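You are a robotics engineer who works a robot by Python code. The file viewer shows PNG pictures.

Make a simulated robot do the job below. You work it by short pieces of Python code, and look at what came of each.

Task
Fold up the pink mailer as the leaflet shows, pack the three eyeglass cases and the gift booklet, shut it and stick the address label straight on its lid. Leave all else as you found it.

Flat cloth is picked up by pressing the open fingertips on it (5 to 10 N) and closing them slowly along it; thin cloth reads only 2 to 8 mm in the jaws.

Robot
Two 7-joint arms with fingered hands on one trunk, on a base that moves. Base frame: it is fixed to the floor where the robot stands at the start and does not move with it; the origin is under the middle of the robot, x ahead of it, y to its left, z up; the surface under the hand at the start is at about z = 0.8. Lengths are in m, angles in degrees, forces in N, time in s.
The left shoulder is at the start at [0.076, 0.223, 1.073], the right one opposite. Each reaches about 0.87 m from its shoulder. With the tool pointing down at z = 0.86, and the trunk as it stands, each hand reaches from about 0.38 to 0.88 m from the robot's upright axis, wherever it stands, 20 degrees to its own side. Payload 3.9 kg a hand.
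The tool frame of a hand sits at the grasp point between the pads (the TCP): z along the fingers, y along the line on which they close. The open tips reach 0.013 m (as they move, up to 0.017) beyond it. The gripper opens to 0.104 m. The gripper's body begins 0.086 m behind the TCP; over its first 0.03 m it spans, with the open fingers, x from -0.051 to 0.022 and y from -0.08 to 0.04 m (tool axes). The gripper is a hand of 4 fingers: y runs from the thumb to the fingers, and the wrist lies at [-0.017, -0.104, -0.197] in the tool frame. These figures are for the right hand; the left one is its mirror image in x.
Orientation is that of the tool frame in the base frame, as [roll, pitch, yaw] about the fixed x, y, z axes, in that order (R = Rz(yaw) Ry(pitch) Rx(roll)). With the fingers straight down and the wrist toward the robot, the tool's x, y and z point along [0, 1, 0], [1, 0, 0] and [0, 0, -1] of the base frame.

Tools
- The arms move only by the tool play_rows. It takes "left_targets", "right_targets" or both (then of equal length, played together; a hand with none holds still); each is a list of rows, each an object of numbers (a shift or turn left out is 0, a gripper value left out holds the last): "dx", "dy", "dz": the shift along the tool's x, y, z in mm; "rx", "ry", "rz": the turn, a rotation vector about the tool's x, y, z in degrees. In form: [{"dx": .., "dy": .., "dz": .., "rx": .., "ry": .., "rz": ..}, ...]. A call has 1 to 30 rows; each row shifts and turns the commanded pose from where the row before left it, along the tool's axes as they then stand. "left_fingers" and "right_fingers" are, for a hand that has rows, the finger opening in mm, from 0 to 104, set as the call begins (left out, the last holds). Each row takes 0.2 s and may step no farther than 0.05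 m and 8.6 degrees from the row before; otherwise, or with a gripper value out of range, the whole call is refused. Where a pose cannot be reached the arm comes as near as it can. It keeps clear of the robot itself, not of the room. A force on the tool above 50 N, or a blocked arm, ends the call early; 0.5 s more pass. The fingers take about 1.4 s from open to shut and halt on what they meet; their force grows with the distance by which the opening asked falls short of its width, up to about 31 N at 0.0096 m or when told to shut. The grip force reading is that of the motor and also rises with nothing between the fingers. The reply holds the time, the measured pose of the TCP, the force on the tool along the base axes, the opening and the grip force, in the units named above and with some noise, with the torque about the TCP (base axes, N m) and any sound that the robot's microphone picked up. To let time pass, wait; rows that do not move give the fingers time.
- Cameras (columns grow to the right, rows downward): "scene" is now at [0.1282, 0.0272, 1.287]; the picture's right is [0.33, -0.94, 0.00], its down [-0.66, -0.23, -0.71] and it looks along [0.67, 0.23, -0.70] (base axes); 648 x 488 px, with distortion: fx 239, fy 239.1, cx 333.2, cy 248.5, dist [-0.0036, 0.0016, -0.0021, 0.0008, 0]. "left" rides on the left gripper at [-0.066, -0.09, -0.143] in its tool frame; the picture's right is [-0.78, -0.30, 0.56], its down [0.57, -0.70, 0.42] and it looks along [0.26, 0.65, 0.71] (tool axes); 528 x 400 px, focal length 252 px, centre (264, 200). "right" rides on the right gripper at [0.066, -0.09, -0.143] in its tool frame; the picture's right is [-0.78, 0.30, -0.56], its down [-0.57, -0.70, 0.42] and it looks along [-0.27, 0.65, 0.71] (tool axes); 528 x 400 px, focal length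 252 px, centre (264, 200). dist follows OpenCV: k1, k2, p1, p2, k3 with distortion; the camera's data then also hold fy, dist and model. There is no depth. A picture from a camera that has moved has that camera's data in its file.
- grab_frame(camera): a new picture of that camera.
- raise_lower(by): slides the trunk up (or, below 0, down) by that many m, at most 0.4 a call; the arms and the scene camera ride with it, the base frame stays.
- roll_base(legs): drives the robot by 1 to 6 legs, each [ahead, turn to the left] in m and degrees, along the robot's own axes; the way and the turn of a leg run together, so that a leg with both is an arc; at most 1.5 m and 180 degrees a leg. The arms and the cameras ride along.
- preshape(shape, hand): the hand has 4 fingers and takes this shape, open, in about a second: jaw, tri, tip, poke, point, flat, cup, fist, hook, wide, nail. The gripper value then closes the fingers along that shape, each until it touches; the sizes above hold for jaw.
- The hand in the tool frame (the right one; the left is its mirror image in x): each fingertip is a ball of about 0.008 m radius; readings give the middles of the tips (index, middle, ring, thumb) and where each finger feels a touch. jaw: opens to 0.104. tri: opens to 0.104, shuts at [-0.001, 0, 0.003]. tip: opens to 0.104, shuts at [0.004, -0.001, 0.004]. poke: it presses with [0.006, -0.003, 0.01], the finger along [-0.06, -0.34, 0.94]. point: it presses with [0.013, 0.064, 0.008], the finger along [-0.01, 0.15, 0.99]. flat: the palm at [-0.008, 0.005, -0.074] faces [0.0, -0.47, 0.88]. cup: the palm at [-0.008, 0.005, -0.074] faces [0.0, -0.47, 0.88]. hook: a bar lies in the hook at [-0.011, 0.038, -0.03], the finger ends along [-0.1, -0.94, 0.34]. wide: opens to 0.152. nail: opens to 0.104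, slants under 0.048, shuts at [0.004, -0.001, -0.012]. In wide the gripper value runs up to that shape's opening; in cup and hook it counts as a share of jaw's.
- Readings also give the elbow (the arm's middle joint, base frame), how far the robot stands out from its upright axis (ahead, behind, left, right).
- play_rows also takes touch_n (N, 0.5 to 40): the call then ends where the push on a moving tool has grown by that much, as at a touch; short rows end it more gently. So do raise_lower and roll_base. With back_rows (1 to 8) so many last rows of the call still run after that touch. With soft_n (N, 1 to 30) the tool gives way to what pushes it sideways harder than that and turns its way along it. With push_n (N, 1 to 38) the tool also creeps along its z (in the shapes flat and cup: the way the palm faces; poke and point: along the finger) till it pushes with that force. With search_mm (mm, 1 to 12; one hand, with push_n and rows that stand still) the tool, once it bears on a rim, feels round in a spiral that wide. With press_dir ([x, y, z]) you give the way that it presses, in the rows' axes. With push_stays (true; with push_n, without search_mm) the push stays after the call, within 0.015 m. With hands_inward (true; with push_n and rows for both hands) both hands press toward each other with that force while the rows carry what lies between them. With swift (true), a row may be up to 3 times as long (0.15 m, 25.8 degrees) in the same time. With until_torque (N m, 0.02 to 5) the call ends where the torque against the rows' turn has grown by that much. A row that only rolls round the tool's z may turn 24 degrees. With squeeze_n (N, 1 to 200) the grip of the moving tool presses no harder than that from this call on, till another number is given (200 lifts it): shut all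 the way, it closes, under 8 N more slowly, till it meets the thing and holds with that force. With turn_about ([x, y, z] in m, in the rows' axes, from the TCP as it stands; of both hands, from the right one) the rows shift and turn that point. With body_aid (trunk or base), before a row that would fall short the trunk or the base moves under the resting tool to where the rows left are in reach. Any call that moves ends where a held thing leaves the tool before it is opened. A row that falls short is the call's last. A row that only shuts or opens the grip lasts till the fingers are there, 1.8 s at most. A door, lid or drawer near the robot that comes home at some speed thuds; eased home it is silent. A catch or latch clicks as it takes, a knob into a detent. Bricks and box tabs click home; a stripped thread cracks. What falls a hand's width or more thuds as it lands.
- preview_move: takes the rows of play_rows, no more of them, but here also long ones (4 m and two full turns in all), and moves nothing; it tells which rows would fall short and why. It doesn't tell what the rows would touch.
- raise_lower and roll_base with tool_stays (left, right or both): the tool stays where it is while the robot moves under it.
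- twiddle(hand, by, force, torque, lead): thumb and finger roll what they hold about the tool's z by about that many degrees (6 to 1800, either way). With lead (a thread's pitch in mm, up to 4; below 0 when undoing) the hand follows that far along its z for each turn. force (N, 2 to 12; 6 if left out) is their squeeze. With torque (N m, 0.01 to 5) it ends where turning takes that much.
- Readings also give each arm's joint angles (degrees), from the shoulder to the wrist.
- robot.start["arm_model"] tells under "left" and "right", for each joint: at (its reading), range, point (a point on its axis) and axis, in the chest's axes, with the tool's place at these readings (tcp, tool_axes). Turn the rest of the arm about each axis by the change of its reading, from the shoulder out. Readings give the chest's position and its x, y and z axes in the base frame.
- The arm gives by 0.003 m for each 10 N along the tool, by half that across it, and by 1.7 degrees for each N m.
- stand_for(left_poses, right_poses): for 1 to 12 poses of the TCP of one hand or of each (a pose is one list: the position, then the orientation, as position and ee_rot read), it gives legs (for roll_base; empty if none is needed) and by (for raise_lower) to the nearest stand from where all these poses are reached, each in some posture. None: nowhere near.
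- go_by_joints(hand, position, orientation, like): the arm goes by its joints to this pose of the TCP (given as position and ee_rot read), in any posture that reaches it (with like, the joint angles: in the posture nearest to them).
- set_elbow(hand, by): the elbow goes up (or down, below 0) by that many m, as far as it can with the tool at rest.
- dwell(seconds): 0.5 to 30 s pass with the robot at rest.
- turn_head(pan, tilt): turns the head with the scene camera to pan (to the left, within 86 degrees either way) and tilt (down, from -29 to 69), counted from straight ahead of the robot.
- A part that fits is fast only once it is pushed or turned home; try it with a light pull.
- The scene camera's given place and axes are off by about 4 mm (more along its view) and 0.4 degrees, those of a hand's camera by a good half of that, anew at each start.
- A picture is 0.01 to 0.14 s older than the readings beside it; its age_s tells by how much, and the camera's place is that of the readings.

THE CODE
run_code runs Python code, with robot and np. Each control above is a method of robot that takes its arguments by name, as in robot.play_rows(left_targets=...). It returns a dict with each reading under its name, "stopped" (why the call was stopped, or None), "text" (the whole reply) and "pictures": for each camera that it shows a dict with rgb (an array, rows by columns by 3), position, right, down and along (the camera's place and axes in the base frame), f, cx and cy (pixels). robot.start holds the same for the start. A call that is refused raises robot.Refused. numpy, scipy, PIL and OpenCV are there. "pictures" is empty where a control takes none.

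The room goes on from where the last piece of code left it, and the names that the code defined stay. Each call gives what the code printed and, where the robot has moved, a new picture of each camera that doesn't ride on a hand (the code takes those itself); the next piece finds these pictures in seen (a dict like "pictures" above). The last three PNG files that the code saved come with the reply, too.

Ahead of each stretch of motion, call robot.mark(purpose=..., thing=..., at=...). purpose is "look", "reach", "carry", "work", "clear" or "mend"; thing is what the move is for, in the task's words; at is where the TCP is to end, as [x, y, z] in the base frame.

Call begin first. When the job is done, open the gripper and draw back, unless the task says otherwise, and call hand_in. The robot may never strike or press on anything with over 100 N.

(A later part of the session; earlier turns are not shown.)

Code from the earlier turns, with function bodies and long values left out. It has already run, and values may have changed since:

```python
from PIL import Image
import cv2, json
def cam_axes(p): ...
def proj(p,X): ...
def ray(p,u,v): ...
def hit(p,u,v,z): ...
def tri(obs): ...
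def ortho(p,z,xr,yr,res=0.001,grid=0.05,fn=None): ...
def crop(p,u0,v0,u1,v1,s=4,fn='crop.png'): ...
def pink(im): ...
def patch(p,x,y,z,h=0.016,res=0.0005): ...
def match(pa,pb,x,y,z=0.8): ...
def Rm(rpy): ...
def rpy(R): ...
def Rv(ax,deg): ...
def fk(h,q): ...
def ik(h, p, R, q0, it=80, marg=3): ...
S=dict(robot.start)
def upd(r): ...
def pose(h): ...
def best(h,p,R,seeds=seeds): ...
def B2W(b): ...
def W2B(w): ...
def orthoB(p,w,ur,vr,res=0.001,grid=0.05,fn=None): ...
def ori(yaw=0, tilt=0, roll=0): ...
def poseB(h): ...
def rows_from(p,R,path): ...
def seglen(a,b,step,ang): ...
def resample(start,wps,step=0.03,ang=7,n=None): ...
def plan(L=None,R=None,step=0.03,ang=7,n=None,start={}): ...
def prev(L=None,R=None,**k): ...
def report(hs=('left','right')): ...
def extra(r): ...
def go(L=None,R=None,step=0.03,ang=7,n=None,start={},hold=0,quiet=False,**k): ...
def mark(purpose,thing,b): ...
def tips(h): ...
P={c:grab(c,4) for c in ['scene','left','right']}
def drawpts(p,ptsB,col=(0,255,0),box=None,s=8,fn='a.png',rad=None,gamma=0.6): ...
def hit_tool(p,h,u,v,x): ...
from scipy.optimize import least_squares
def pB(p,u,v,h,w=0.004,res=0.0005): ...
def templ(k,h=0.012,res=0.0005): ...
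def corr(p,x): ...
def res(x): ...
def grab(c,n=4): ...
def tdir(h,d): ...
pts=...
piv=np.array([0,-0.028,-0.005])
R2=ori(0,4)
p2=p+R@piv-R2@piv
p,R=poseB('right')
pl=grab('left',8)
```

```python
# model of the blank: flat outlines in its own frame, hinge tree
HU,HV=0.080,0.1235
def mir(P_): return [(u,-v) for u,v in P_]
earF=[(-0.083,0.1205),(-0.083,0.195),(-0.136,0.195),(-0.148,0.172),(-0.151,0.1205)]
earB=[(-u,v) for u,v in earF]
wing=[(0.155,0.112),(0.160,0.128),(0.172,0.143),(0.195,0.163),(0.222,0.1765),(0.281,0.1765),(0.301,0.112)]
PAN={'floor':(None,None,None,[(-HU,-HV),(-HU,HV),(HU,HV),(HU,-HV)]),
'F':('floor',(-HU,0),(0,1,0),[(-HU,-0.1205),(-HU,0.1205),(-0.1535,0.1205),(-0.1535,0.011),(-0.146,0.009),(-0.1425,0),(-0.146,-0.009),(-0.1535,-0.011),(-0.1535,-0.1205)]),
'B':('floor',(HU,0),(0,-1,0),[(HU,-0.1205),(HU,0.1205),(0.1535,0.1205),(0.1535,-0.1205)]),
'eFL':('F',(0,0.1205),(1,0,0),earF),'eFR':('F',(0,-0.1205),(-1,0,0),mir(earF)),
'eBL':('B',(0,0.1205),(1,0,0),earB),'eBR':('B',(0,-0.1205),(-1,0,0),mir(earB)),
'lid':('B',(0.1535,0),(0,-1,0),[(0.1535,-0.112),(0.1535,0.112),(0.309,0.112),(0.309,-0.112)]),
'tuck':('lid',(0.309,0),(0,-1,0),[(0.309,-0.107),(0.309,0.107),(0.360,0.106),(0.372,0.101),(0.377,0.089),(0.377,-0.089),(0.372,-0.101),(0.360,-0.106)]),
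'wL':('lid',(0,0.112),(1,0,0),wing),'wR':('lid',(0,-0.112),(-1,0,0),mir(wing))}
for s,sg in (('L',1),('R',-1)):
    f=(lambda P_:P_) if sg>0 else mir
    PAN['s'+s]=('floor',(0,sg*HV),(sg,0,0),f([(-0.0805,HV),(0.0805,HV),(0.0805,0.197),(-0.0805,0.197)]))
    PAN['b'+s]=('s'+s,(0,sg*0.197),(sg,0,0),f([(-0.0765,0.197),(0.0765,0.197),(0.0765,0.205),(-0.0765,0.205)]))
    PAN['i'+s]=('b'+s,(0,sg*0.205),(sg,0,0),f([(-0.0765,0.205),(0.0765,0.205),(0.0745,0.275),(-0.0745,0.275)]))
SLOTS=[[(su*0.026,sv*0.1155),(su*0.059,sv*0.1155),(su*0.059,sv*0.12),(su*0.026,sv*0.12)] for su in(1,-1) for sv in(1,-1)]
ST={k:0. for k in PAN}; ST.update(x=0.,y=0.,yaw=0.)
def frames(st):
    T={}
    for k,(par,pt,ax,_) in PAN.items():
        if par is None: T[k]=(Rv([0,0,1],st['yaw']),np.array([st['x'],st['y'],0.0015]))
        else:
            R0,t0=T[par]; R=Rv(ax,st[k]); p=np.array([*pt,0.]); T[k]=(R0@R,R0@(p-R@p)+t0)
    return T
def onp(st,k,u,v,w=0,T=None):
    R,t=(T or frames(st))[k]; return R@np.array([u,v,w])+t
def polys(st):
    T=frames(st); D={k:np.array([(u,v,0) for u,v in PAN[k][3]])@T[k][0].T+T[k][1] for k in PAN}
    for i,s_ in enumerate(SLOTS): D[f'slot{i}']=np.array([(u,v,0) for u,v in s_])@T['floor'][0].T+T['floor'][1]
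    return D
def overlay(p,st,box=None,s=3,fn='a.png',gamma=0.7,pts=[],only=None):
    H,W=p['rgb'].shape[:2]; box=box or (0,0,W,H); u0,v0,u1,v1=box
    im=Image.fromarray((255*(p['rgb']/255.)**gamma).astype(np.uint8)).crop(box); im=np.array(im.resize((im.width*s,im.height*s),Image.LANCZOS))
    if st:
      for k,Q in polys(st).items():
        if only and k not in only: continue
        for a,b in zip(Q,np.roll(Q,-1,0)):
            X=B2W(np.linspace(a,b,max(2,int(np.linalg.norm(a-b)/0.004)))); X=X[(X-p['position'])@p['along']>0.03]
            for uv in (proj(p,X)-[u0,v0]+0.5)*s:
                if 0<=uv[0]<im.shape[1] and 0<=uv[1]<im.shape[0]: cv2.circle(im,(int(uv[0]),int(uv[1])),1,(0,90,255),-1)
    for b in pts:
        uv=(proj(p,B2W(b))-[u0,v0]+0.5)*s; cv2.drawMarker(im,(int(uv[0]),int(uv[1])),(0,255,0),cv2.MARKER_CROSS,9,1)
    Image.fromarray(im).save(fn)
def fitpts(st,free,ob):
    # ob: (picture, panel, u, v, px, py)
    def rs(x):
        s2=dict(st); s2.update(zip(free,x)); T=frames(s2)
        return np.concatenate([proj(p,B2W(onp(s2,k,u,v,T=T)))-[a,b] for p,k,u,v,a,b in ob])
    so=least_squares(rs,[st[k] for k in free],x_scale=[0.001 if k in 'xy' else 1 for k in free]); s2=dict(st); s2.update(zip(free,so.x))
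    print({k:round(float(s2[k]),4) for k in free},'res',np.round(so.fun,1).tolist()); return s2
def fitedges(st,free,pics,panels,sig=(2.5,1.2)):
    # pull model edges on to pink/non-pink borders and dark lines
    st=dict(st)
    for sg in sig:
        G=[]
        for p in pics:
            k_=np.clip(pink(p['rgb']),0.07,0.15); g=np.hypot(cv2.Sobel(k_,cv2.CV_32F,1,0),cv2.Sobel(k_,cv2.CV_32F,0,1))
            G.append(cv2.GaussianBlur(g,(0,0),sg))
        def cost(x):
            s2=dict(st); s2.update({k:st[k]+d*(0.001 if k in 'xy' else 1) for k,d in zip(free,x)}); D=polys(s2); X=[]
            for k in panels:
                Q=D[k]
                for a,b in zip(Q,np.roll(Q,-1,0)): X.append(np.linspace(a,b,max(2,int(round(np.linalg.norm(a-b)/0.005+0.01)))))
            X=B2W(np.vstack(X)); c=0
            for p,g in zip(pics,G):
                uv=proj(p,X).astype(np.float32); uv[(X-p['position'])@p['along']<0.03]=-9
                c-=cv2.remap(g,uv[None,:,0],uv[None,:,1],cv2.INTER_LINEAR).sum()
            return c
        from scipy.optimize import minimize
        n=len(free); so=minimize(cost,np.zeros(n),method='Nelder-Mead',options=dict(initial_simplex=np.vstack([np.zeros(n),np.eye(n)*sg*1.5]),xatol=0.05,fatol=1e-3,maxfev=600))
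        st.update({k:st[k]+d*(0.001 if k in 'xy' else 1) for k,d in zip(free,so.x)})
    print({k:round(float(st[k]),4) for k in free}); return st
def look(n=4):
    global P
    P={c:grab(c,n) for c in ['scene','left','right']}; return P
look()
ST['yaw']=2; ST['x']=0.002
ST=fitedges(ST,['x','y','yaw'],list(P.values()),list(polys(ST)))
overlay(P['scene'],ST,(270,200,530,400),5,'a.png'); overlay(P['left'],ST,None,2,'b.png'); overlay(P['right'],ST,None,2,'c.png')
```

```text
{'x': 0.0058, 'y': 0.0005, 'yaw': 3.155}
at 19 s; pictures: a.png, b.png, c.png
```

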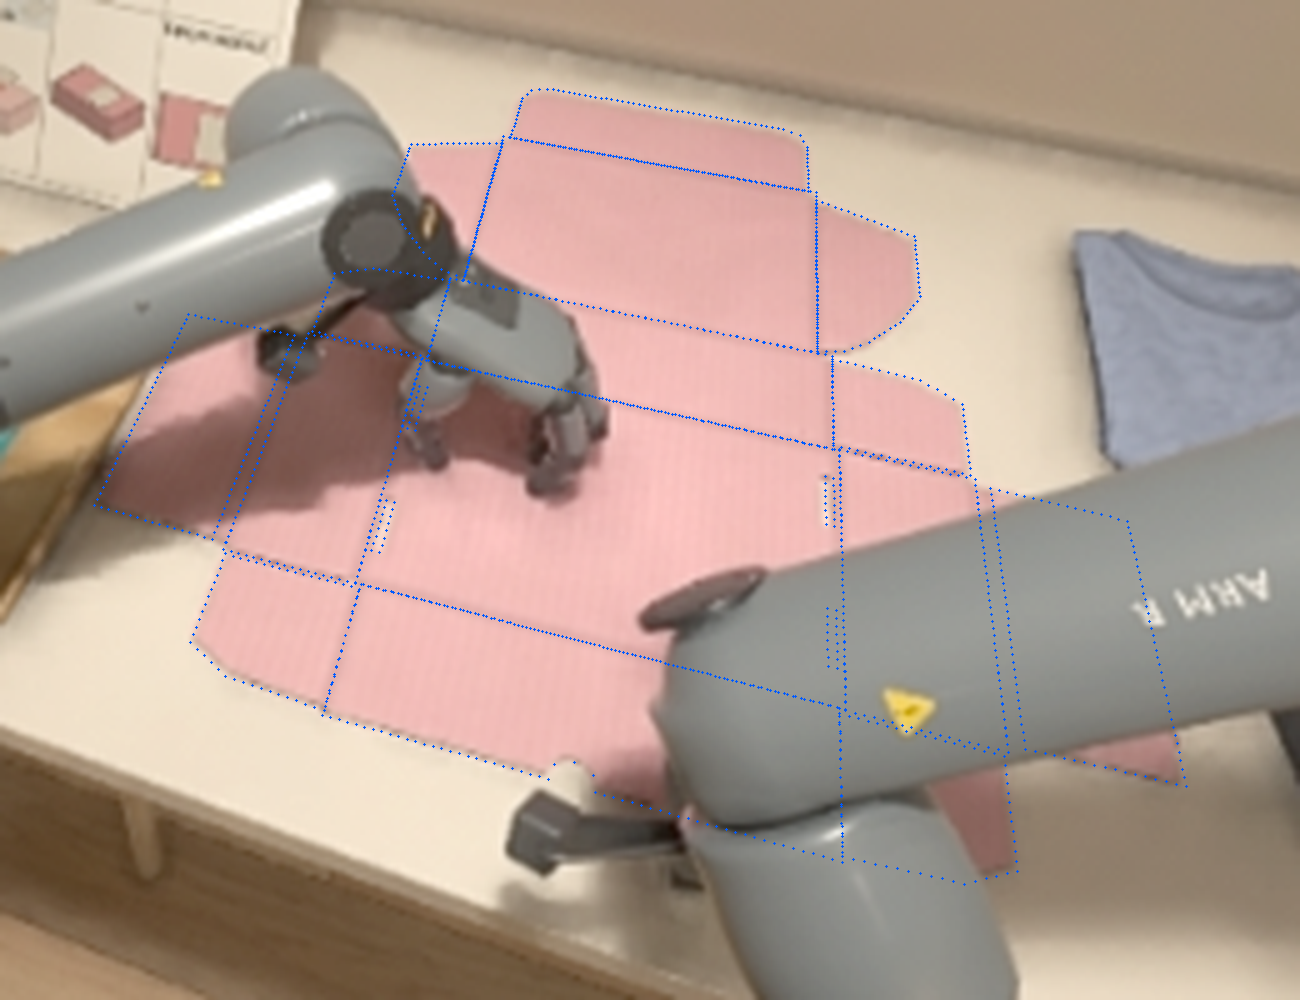

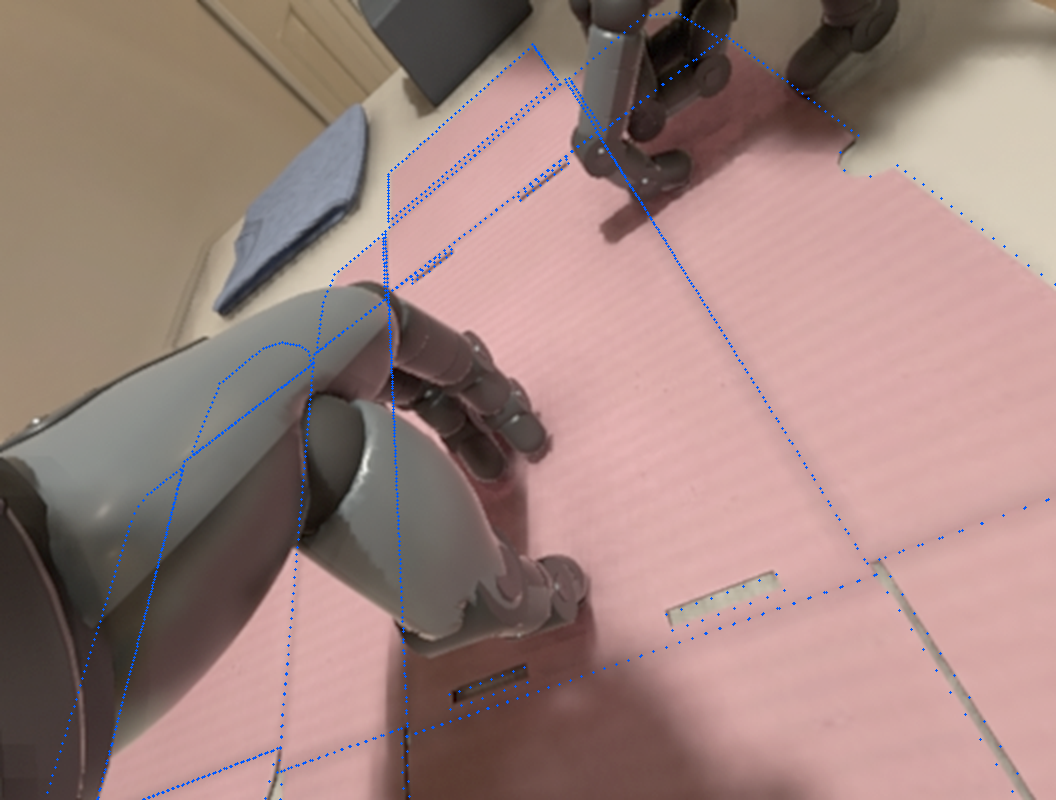

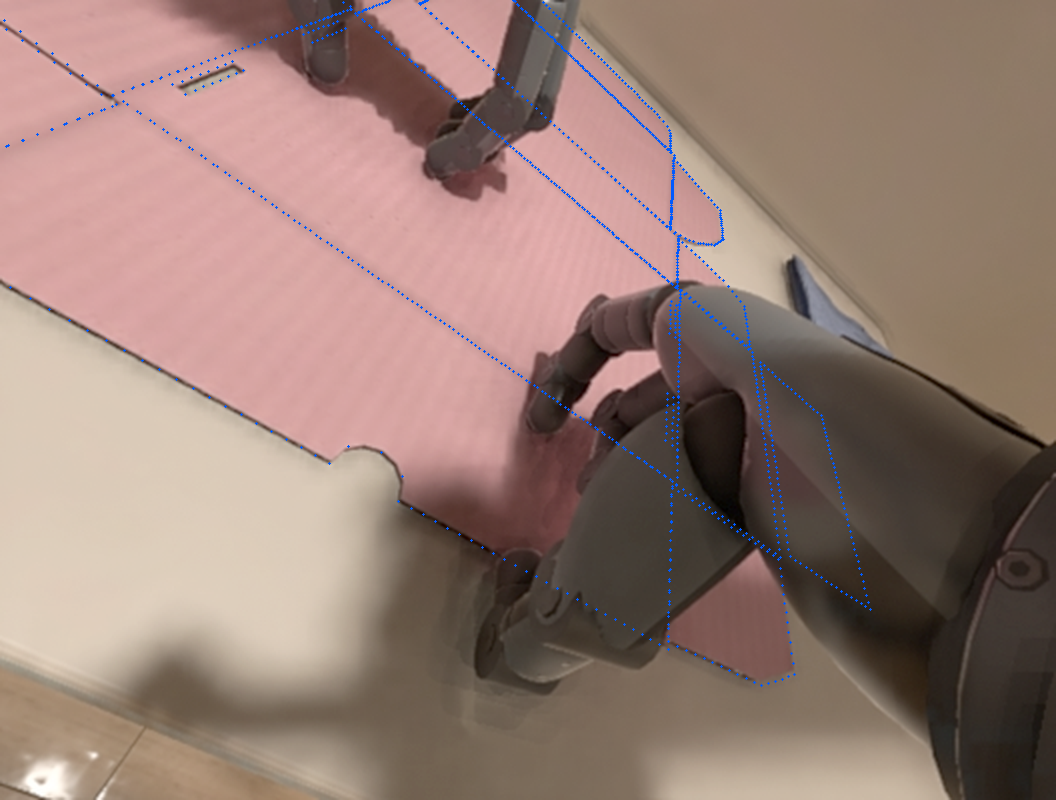

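```python
def Bdir(st,d): return Rv([0,0,1],st['yaw'])@np.asarray(d,float)
def arcF(th0,th1,r=0.0735,n=5):
    f=lambda t: Bdir(ST,[-r*np.cos(np.radians(t)),0,r*np.sin(np.radians(t))])
    return [f(t)-f(th0) for t in np.linspace(th0,th1,n+1)[1:]]
p,R=poseB('right')
mark('work','pink mailer front wall',p+arcF(0,14)[-1])
go(R=[(p+d,R) for d in arcF(0,14,n=6)],n=6,hold=2,push_n=3.5,press_dir=tdir('right',Bdir(ST,[np.cos(0.12),0,-np.sin(0.12)])))
print(tips('right')[[0,3]])
look()
overlay(P['left'],ST,(250,0,528,200),5,'a.png'); overlay(P['right'],ST,None,2,'b.png')
```

```text
> left_mean force: [-0.46, -0.62, 10.28]
  > left_still pressing with: 10
  > left_touch: [[-0.0141, 0.0308, 0.013], [0.0104, 0.0242, 0.0129], -, [-0.004, -0.0312, 0.0133]]
  > right_mean force: [0.17, -0.04, -0.12]
  > right joints allow a turn about the tool's z of: [290.0, -160.0]
right B [-0.1086 -0.0602  0.0137] z [ 0.08  0.01 -1.  ] F [0.3 0.8 0. ] w 0.0452 gf 0.0 q [103, 44, -117, 129, -142, 67, -54]
[[-0.07965502 -0.05063248  0.02721149]
 [-0.1405841  -0.06020778  0.02367736]]
at 21 s; pictures: scene, a.png, b.png
```

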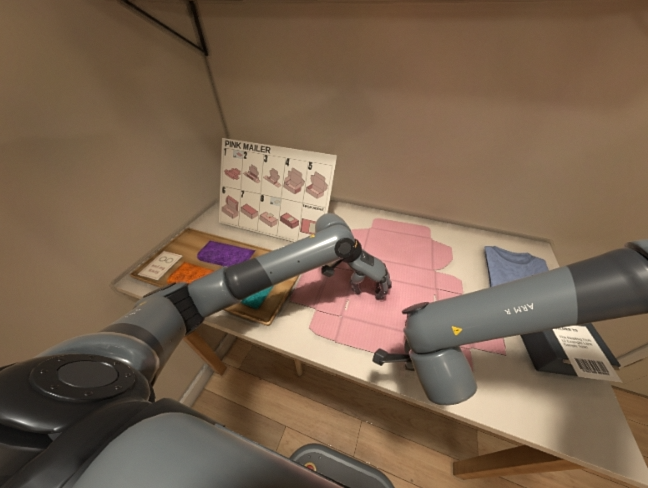

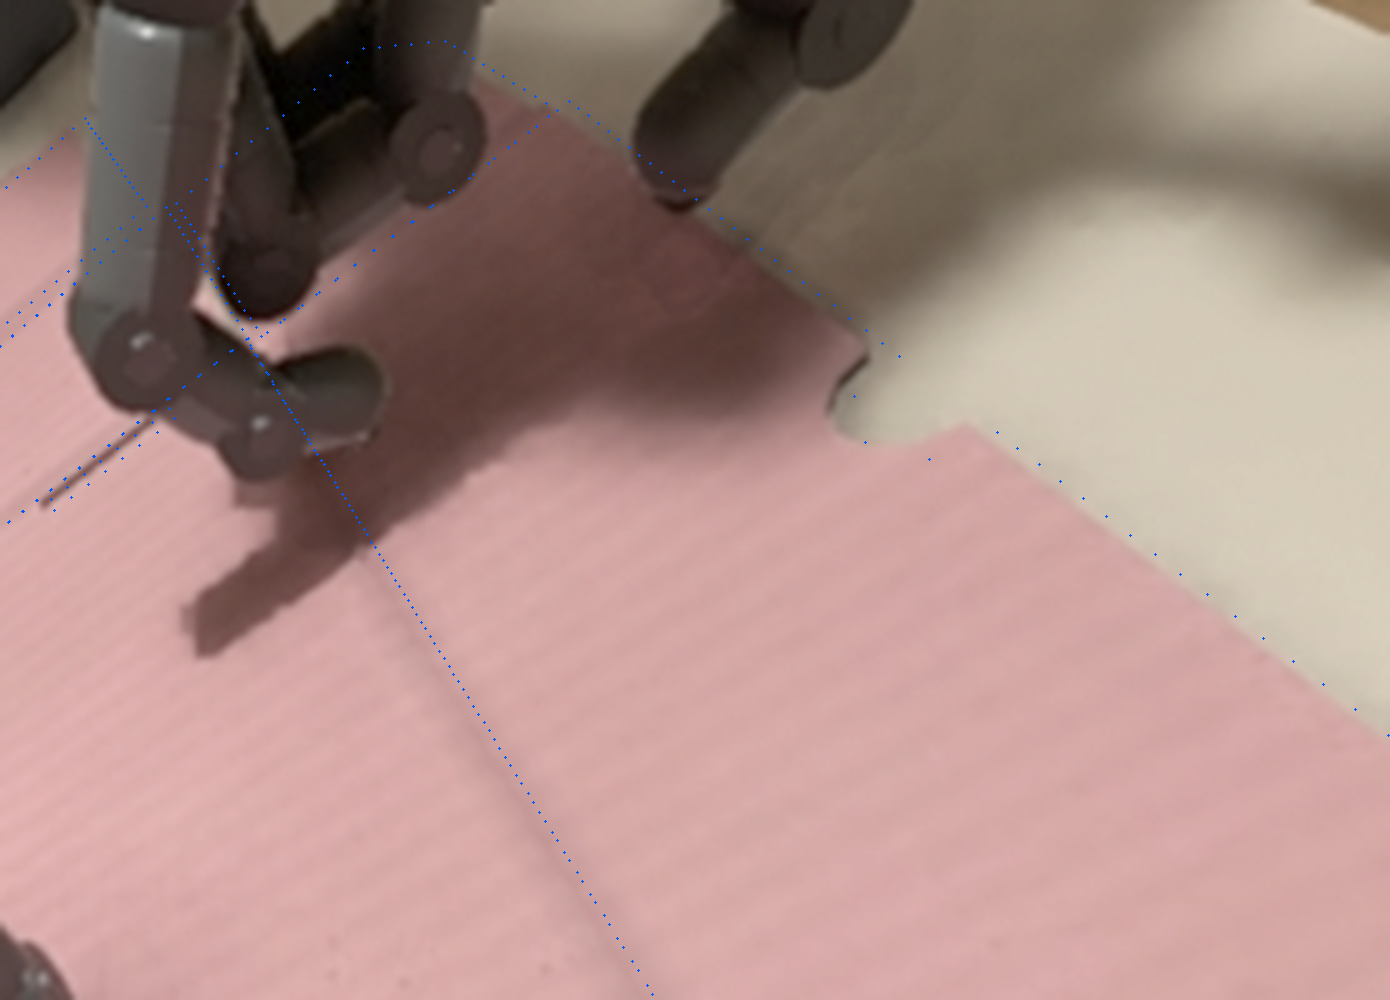

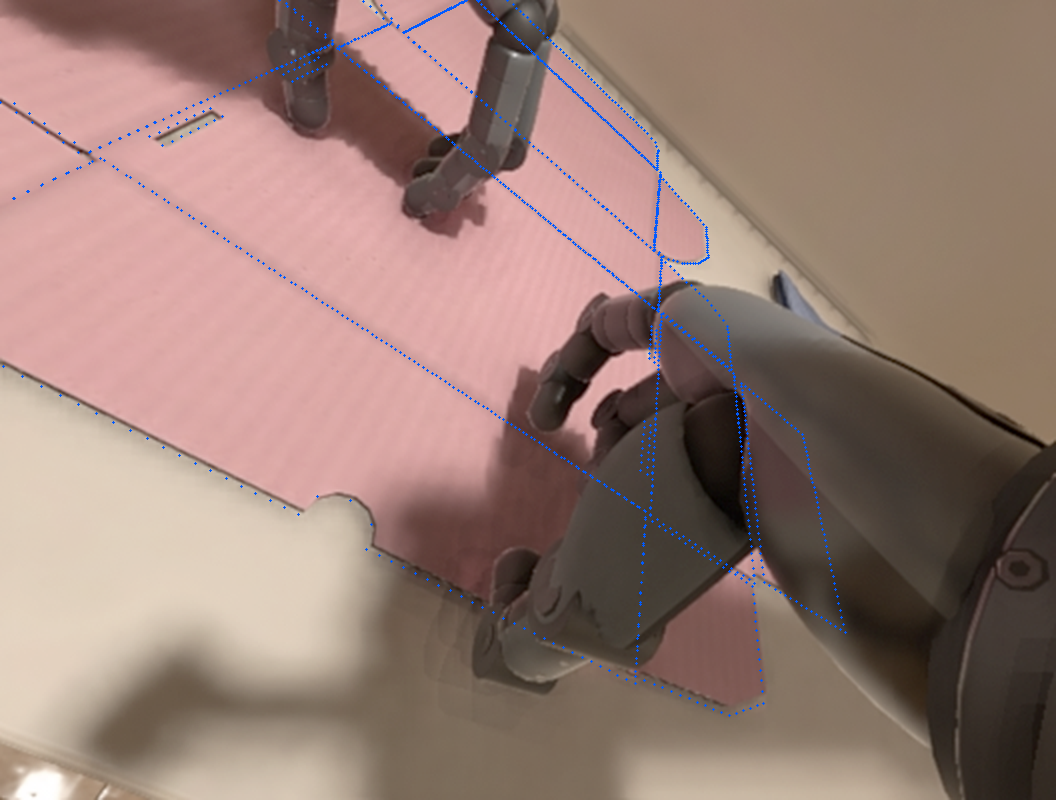

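```python
mark('mend','pink mailer front wall',[-0.125,-0.055,0.02])
go(R=[([-0.122,-0.055,0.022],ori(3,6))],n=4,right_fingers=60)
print(S['right_fingertips'],tips('right')[[0,3]])
look(8)
drawpts(P['left'],tips('right'),box=(280,0,500,120),s=6,rad=0.008,fn='a.png')
drawpts(P['right'],tips('right'),box=(200,130,350,360),s=5,rad=0.008,fn='b.png')
```

```text
> left_still pressing with: 10
  > left_touch: [[-0.0141, 0.0296, 0.0128], -, -, [-0.0038, -0.0329, 0.0137]]
  > right joints allow a turn about the tool's z of: [290.0, -160.0]
right B [-0.1238 -0.0547  0.0239] z [ 0.1   0.   -0.99] F [ 0.2 -0.1 -0.5] w 0.0598 gf 0.1 q [105, 44, -116, 132, -143, 69, -54]
[[0.01, 0.0373, -0.0043], [-0.0111, -0.004, -0.0462], [-0.0308, -0.0072, -0.0538], [0.0001, -0.0382, -0.005]] [[-0.08770074 -0.04265318  0.03195891]
 [-0.16222538 -0.0566407   0.0249463 ]]
at 22 s; pictures: scene, a.png, b.png
```

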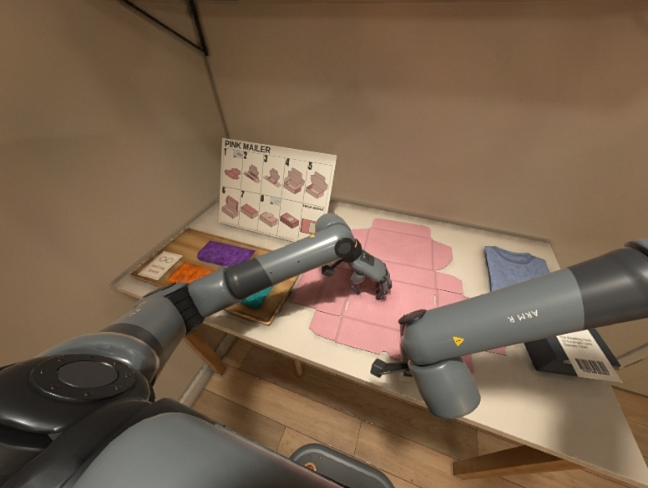

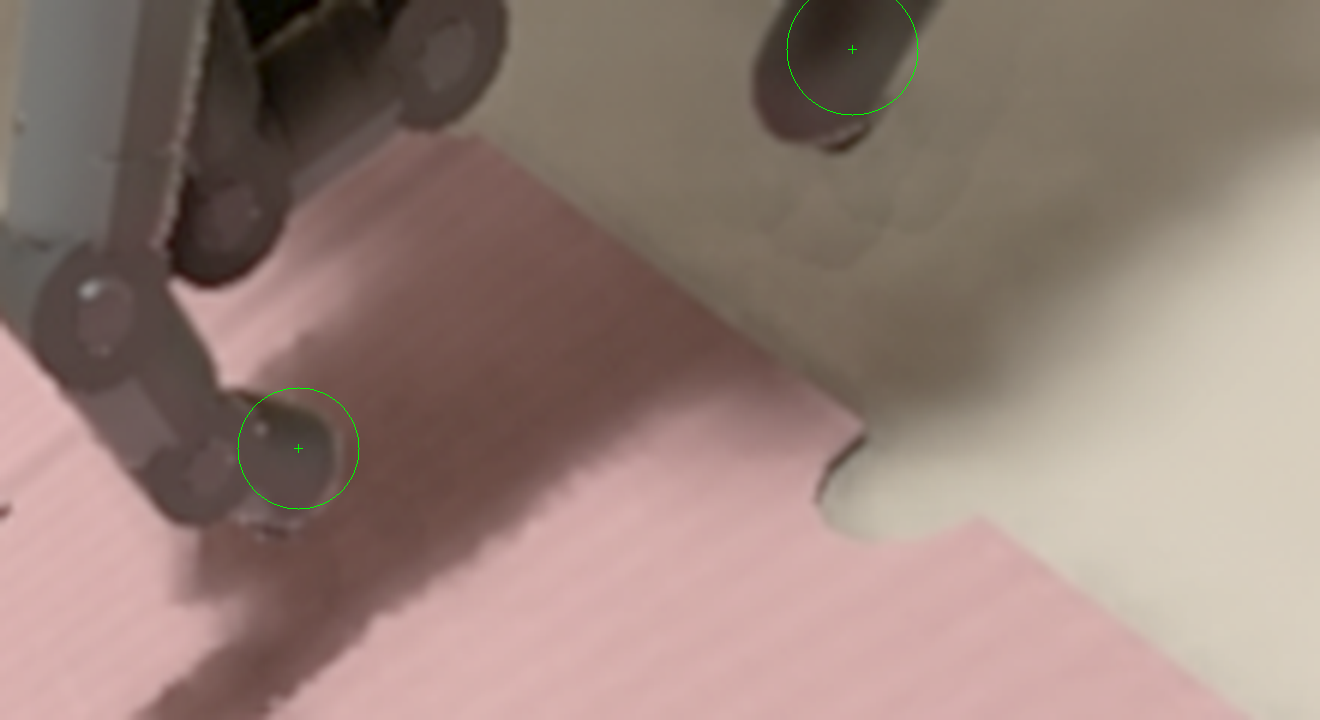

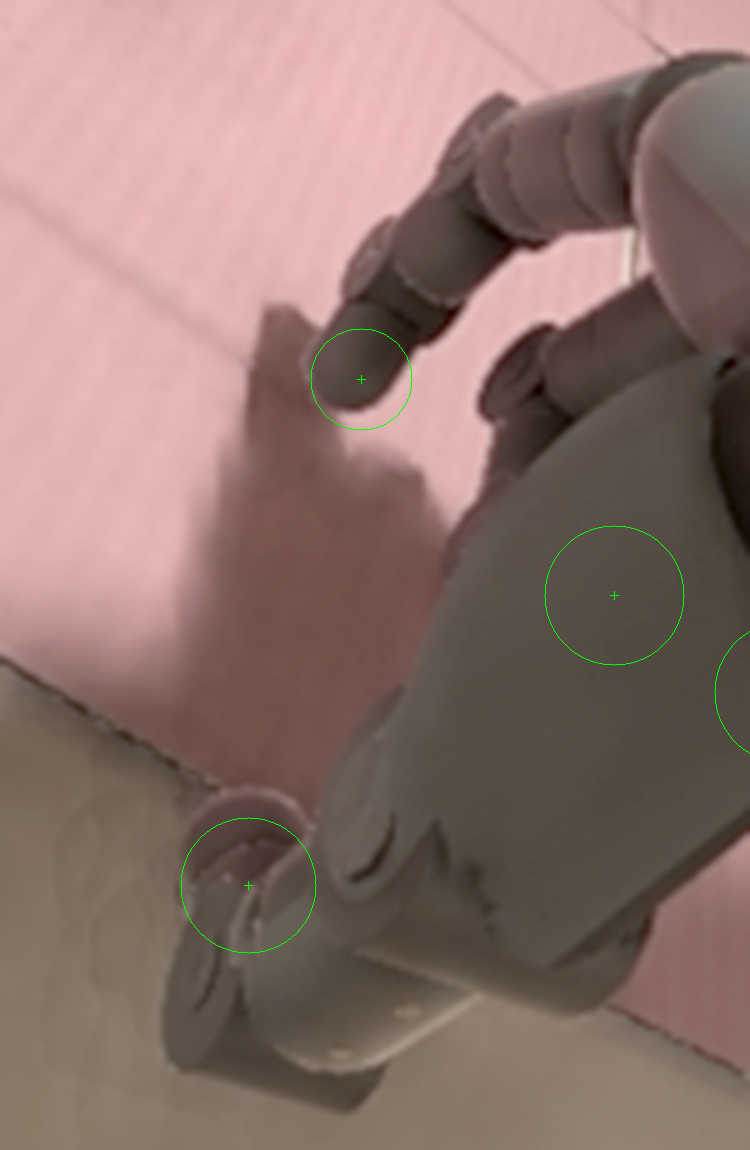

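```python
print('IP',hit_tool(P['right'],'right',200+200/5-0.5,130+985/5-0.5,0.009))
ST=fitedges(ST,['x','y','yaw'],list(P.values()),list(polys(ST)))
mark('work','pink mailer',poseB('left')[0])
r=upd(robot.play_rows(left_targets=[{}]*3,push_n=18,push_stays=True)); extra(r); report(['left'])
mark('reach','pink mailer front wall',[-0.118,-0.055,0.007])
go(R=[([-0.118,-0.055,0.010],ori(3,6))],n=3,quiet=True)
r=upd(robot.play_rows(right_targets=[{}]*5,push_n=3,press_dir=tdir('right',[0,0,-1]))); extra(r); report(['right'])
print(S['right_fingertips'][3],tips('right')[3], r.get('right_touch'))
```

```text
IP [ 0.009  -0.0543 -0.0202]
{'x': 0.0074, 'y': 0.0011, 'yaw': 3.5833}
  > left_mean force: [0.05, -2.85, 14.81]
  > left_still pressing with: 18
  > left_touch: [-, [0.0097, 0.0264, 0.0132], -, [-0.0039, -0.0324, 0.0127]]
  > right_mean force: [-0.01, -0.08, -0.12]
  > left joints allow a turn about the tool's z of: [160.0, -130.0]
left B [0.0068 0.067  0.0155] z [ 0.  0. -1.] F [-0.4 -3.  16.3] w 0.0419 gf 0.0 q [33, 41, -40, 106, 72, -69, -31]
  > left_mean force: [-0.38, -1.71, 18.33]
  > left_still pressing with: 18
  > left_touch: [[-0.0139, 0.0294, 0.0126], [0.0103, 0.0259, 0.0134], -, [-0.0039, -0.033, 0.0126]]
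  > right_mean force: [0.57, 0.0, 2.36]
  > right_touch: [-, -, -, [0.0045, -0.0381, 0.0049]]
  > right joints allow a turn about the tool's z of: [330.0, -160.0]
right B [-0.1176 -0.0562  0.009 ] z [ 0.1   0.01 -1.  ] F [0.1 0.4 1.9] w 0.0597 gf 0.1 q [102, 43, -117, 130, -146, 68, -53]
[-0.0003, -0.0383, -0.0048] [-0.15605924 -0.05866117  0.01003755] [None, None, None, [0.0045, -0.0381, 0.0049]]
at 25 s; pictures: scene
```

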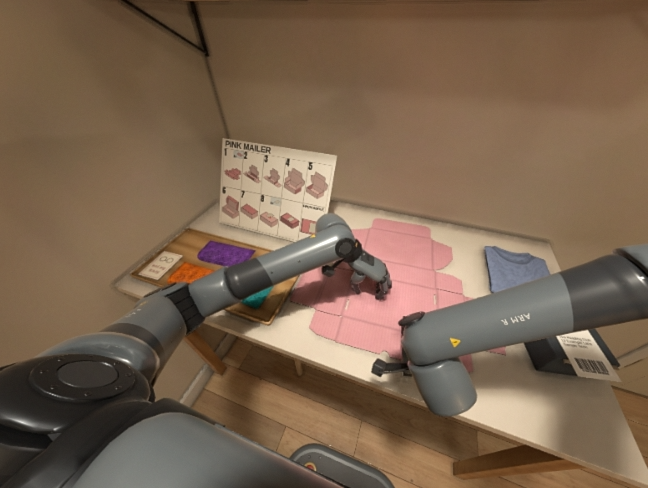

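```python
p,R=poseB('right')
mark('work','pink mailer front wall',p+[0.0145,0.001,0])
go(R=[(p+Bdir(ST,[0.0145,0,0]),R)],n=8,hold=2,push_n=3,press_dir=tdir('right',[0,0,-1]))
print(S['right_fingertips'][3],tips('right')[3])
look(8)
ST2=fitedges(ST,['x','y','yaw'],list(P.values()),list(polys(ST)))
drawpts(P['left'],[],box=(380,10,470,70),s=14,fn='a.png',gamma=0.45)
```

```text
> left_mean force: [0.62, -1.59, 17.73]
  > left_still pressing with: 18
  > left_touch: [[-0.0139, 0.0295, 0.0128], -, -, [-0.0045, -0.033, 0.0132]]
  > right_mean force: [-5.88, -1.05, 3.61]
  > right_touch: [-, -, -, [-0.0014, -0.0385, 0.0037]]
  > right joints allow a turn about the tool's z of: [300.0, -160.0]
right B [-0.1049 -0.0556  0.0099] z [ 0.1   0.01 -1.  ] F [-6.5  1.   2.8] w 0.0602 gf 0.0 q [103, 44, -117, 128, -145, 66, -55]
[0.001, -0.0403, -0.0049] [-0.14547741 -0.05683178  0.01091834]
{'x': 0.0085, 'y': 0.0007, 'yaw': 3.6409}
at 28 s; pictures: scene, a.png
```

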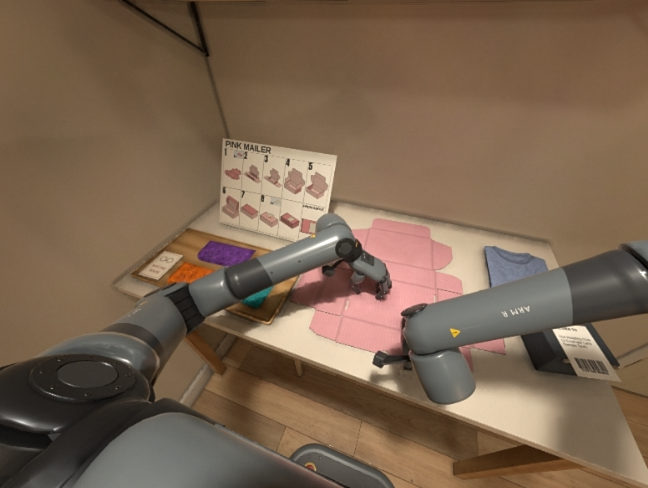

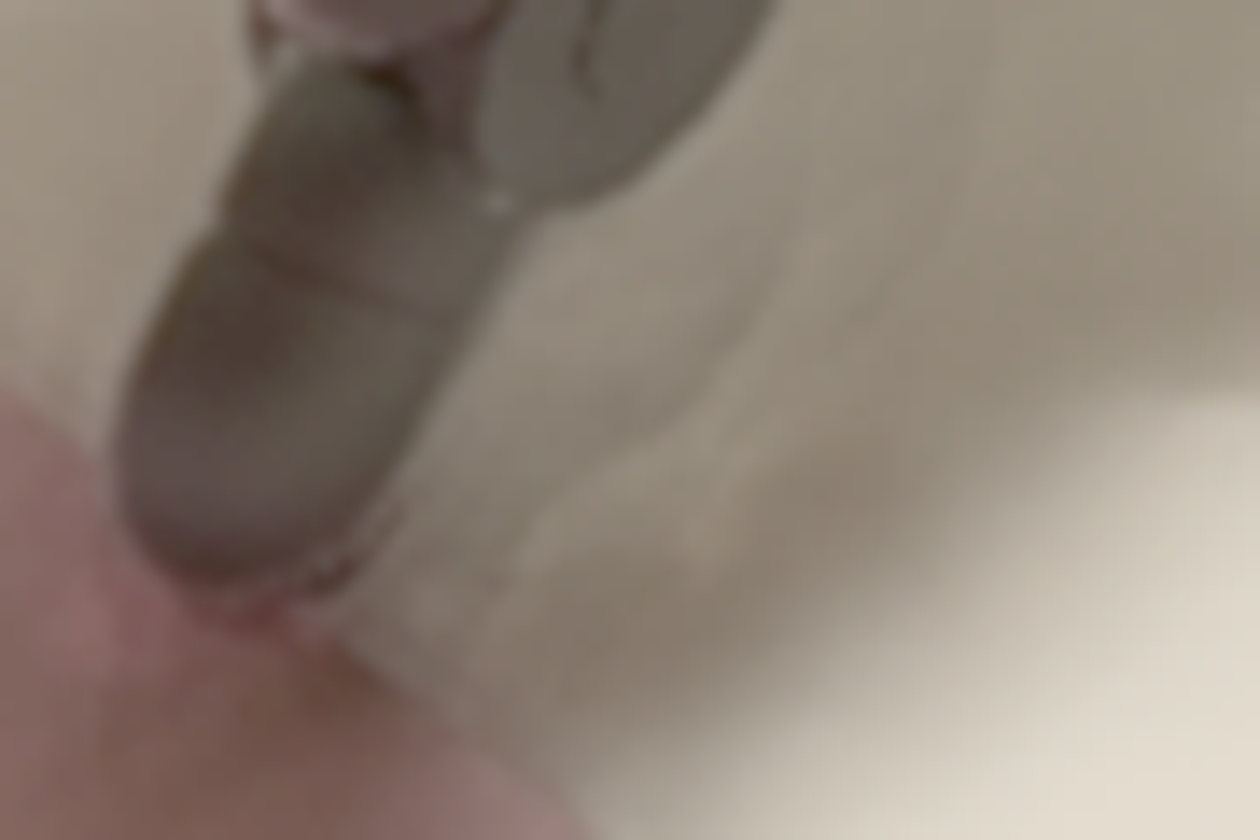

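```python
ST=ST2
p,R=poseB('right')
mark('work','pink mailer front wall',p+arcF(0,10)[-1])
go(R=[(p+d,R) for d in arcF(0,10,n=8)],n=8,hold=2,push_n=6.5,press_dir=tdir('right',Bdir(ST,[np.cos(0.05),0,-np.sin(0.05)])))
print(S['right_fingertips'][3],tips('right')[3])
look()
overlay(P['left'],ST,(250,0,528,200),5,'a.png')
```

```text
> left_mean force: [1.64, -2.19, 18.33]
  > left_still pressing with: 18
  > left_touch: [[-0.0139, 0.0284, 0.0122], [0.0089, 0.0261, 0.0126], -, [-0.0029, -0.0331, 0.0129]]
  > right_mean force: [-0.35, -0.11, -0.45]
  > right joints allow a turn about the tool's z of: [300.0, -160.0]
right B [-0.0993 -0.0552  0.0218] z [ 0.1   0.01 -0.99] F [ 0.4  0.3 -0.9] w 0.0598 gf 0.1 q [105, 45, -117, 128, -143, 65, -56]
[0.0004, -0.0379, -0.0057] [-0.13750205 -0.05693738  0.02357604]
at 30 s; pictures: scene, a.png
```

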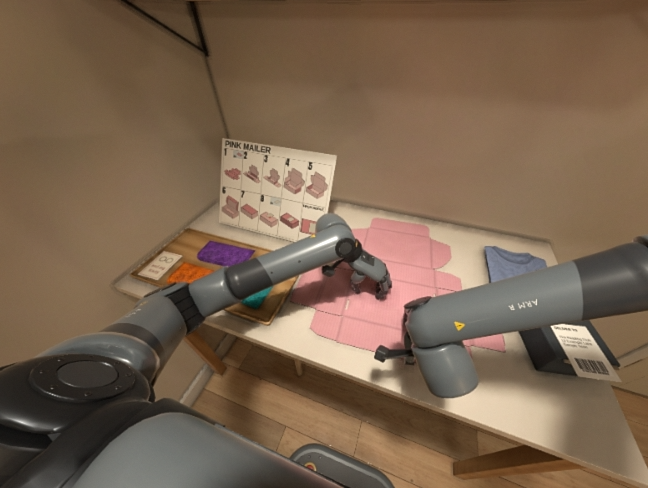

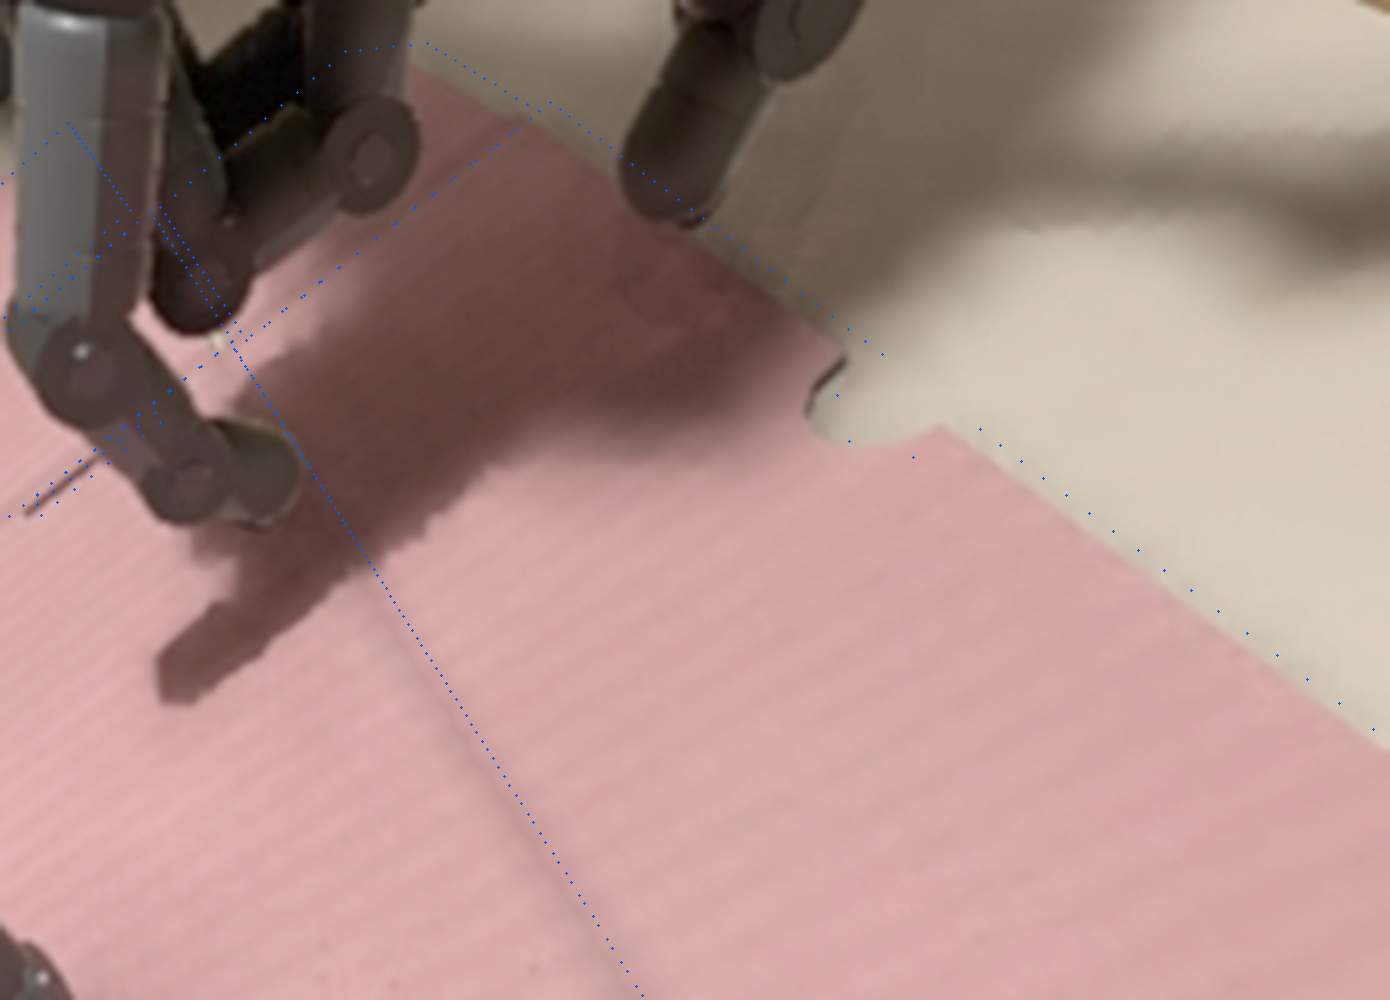

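```python
ST=fitedges(ST,['x','y','yaw'],list(P.values()),list(polys(ST)))
mark('mend','pink mailer',[0.03,0.11,0.05])
go(L=[([0.03,0.10,0.05],ori(-83))],R=[([-0.11,-0.09,0.08],ori(5,6))],step=0.02)
r=upd(robot.preshape(shape='flat',hand='left')); extra(r)
print(S['left_fingertips']); print(tips('left'))
look()
crop(P['right'],0,0,528,400,2,'a.png'); crop(P['left'],0,0,528,400,2,'b.png')
```

```text
{'x': 0.0101, 'y': 0.0008, 'yaw': 4.378}
  > left joints allow a turn about the tool's z of: [150.0, -150.0]
  > right joints allow a turn about the tool's z of: [290.0, -130.0]
left B [0.0276 0.1019 0.0403] z [-0.01 -0.   -1.  ] F [-0.5  0.1  0.1] w 0.0391 gf 0.0 q [36, 44, -35, 102, 80, -74, -38]
right B [-0.108  -0.0888  0.0802] z [ 0.1   0.01 -0.99] F [-0.8 -0.6  0. ] w 0.0598 gf 0.1 q [115, 59, -120, 138, -139, 60, -63]
[[-0.0162, 0.0934, -0.0215], [0.0105, 0.1055, -0.018], [0.038, 0.0902, -0.0163], [-0.0451, 0.0544, -0.045]]
[[ 0.02356598  0.00678132  0.06179631]
 [ 0.05151242 -0.00193127  0.05797038]
 [ 0.0768878   0.01664763  0.05593454]
 [-0.00964583  0.04194593  0.08564763]]
at 32 s; pictures: scene, a.png, b.png
```

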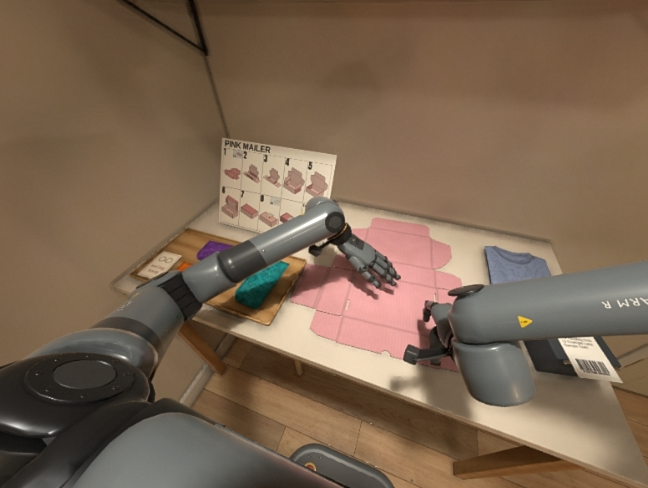

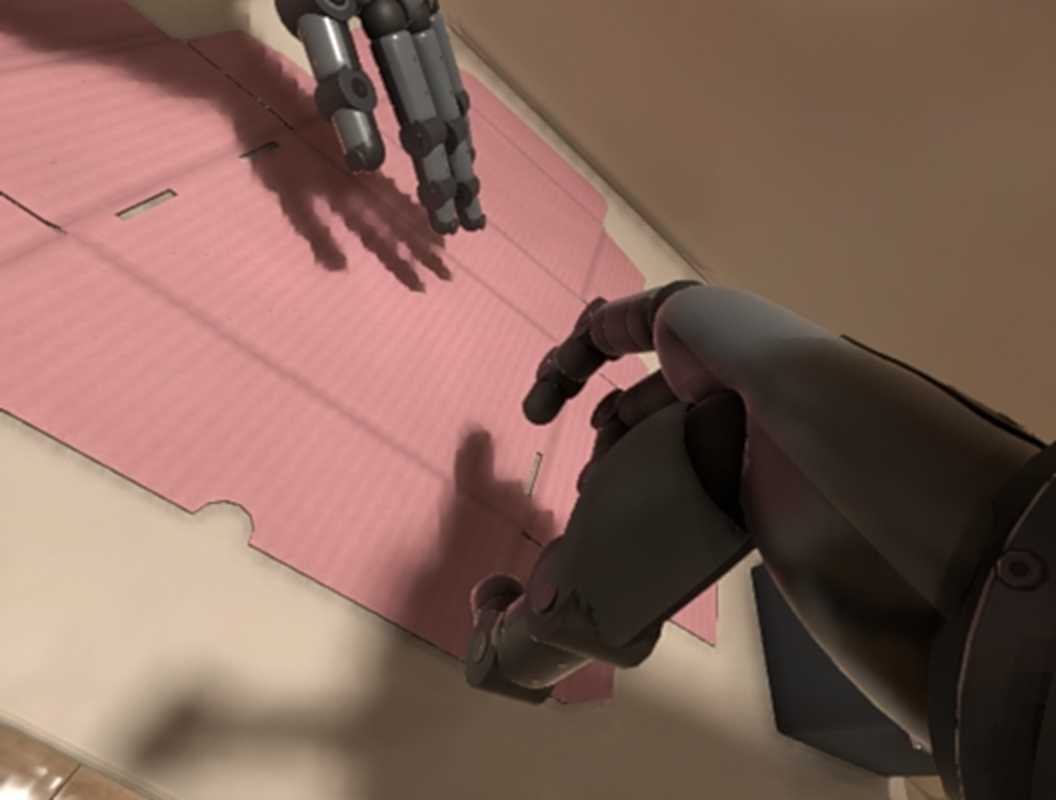

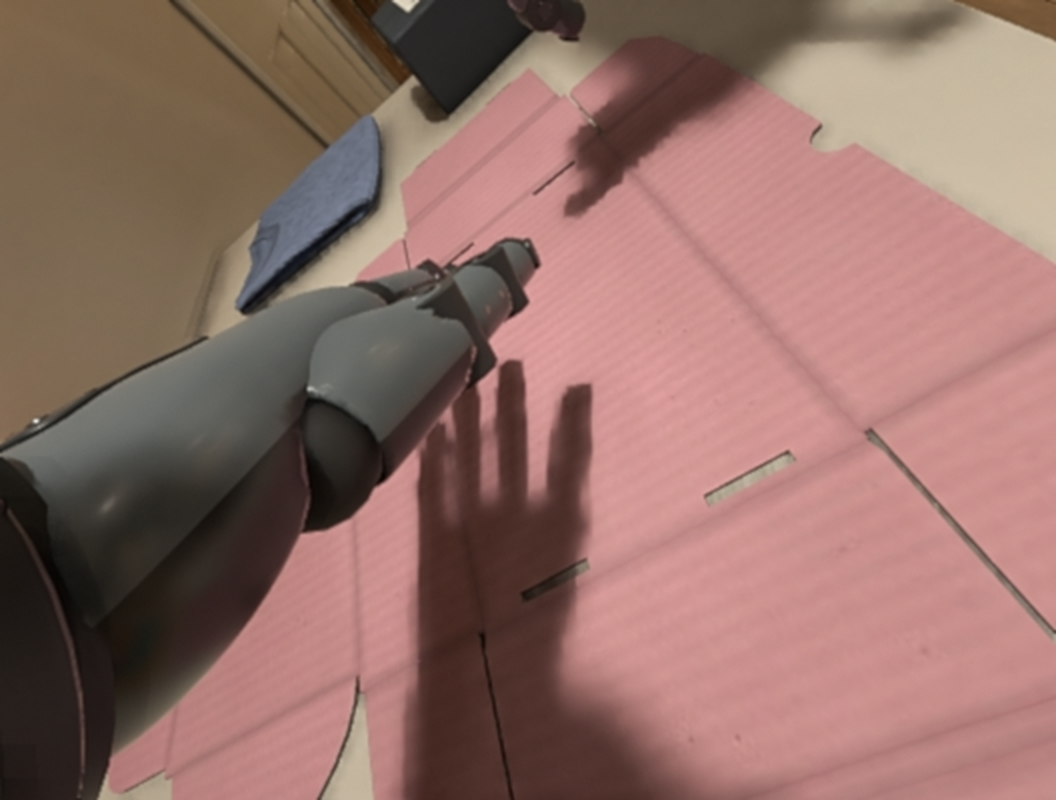

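```python
RL=ori(-82,4,5.7); ft=np.array(S['left_fingertips'])
mid=onp(ST,'floor',0.035,0.0,0.0095); pL=mid-RL@ft[1]
print(pL,pL+ft@RL.T)
mark('reach','pink mailer',pL)
go(L=[(pL+[0,0,0.002],RL)],step=0.015)
r=upd(robot.play_rows(left_targets=[{}]*4,push_n=7,press_dir=tdir('left',[0,0,-1]),push_stays=True)); extra(r); report(['left'])
print(tips('left'))
print(W2B([*S['robot x, y, heading'][:2],0.8]),S['robot x, y, heading'])
```

```text
[ 0.02265168  0.10536842 -0.01523315] [[ 0.0166968   0.01195788  0.01098249]
 [ 0.04498048  0.00349719  0.011     ]
 [ 0.07024231  0.02234049  0.01098182]
 [-0.01946122  0.04781893  0.02873195]]
  > left joints allow a turn about the tool's z of: [160.0, -140.0]
left B [ 0.0217  0.1067 -0.0137] z [ 0.11 -0.06 -0.99] F [-0.6 -0.7 -0.6] w 0.096 gf 0.1 q [28, 44, -36, 104, 75, -63, -45]
  > left_mean force: [-0.55, 0.57, 1.83]
  > left_still pressing with: 7
  > left_touch: [[-0.0177, 0.0948, -0.0189], [0.011, 0.1063, -0.0149], -, -]
  > right_mean force: [-0.09, 0.13, 0.13]
  > left joints allow a turn about the tool's z of: [160.0, -140.0]
left B [ 0.022   0.1064 -0.022 ] z [ 0.11 -0.07 -0.99] F [-0.5  1.   4.4] w 0.096 gf 0.1 q [27, 43, -36, 102, 75, -62, -47]
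[[ 0.0149712   0.01104085  0.00967668]
 [ 0.04406386  0.00312612  0.00888053]
 [ 0.07080465  0.01728316  0.01197226]
 [-0.01779165  0.04866264  0.02559702]]
[-0.52610745  0.00476733  0.        ] [0.1567, 0.0178, 13.3]
at 35 s; pictures: scene
```

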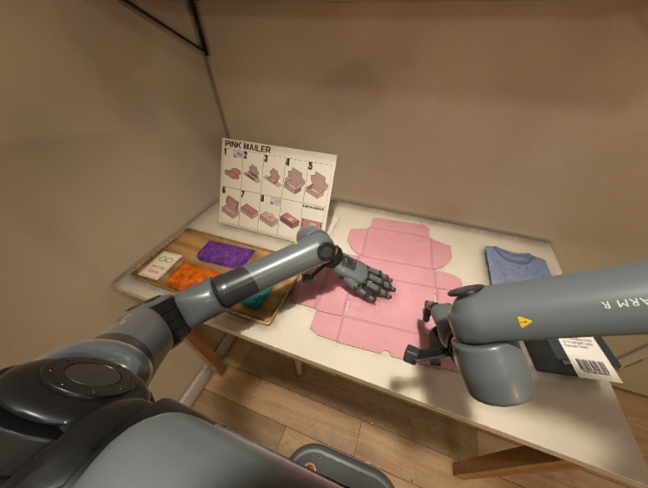

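```python
mark('carry','pink mailer',[-0.147,0.073,-0.022])
r=upd(robot.roll_base(legs=[[-0.175,-4.0]])); print(r['stopped']); extra(r); report()
print(W2B([*S['robot x, y, heading'][:2],0.8]),S['robot x, y, heading'])
look()
ST.update(x=-0.1666,y=-0.0316,yaw=0.5)
ST=fitedges(ST,['x','y','yaw'],list(P.values()),list(polys(ST)),sig=(4,2.5,1.2))
overlay(P['scene'],ST,(270,200,540,400),5,'a.png'); overlay(P['right'],ST,None,2,'b.png')
orthoB(P['scene'],0,(-0.36,0.45),(-0.55,0.8),0.001,fn='c.png')
```

```text
None
  > left_touch: [[-0.0163, 0.0945, -0.0175], [0.011, 0.1066, -0.0137], -, -]
left B [-0.1477  0.076  -0.0217] z [ 0.11 -0.08 -0.99] F [-1.6  2.   5. ] w 0.0 gf 0.0 q [27, 43, -36, 103, 76, -62, -47]
right B [-0.291  -0.1103  0.0797] z [ 0.1  -0.   -0.99] F [-0.2  0.   0.4] w 0.0598 gf 0.1 q [115, 59, -120, 138, -139, 60, -63]
[-0.70115231  0.01295367  0.        ] [-0.0157, -0.0136, 9.2]
{'x': -0.1429, 'y': -0.0113, 'yaw': -43.1977}
at 37 s; pictures: scene, a.png, b.png, c.png
```

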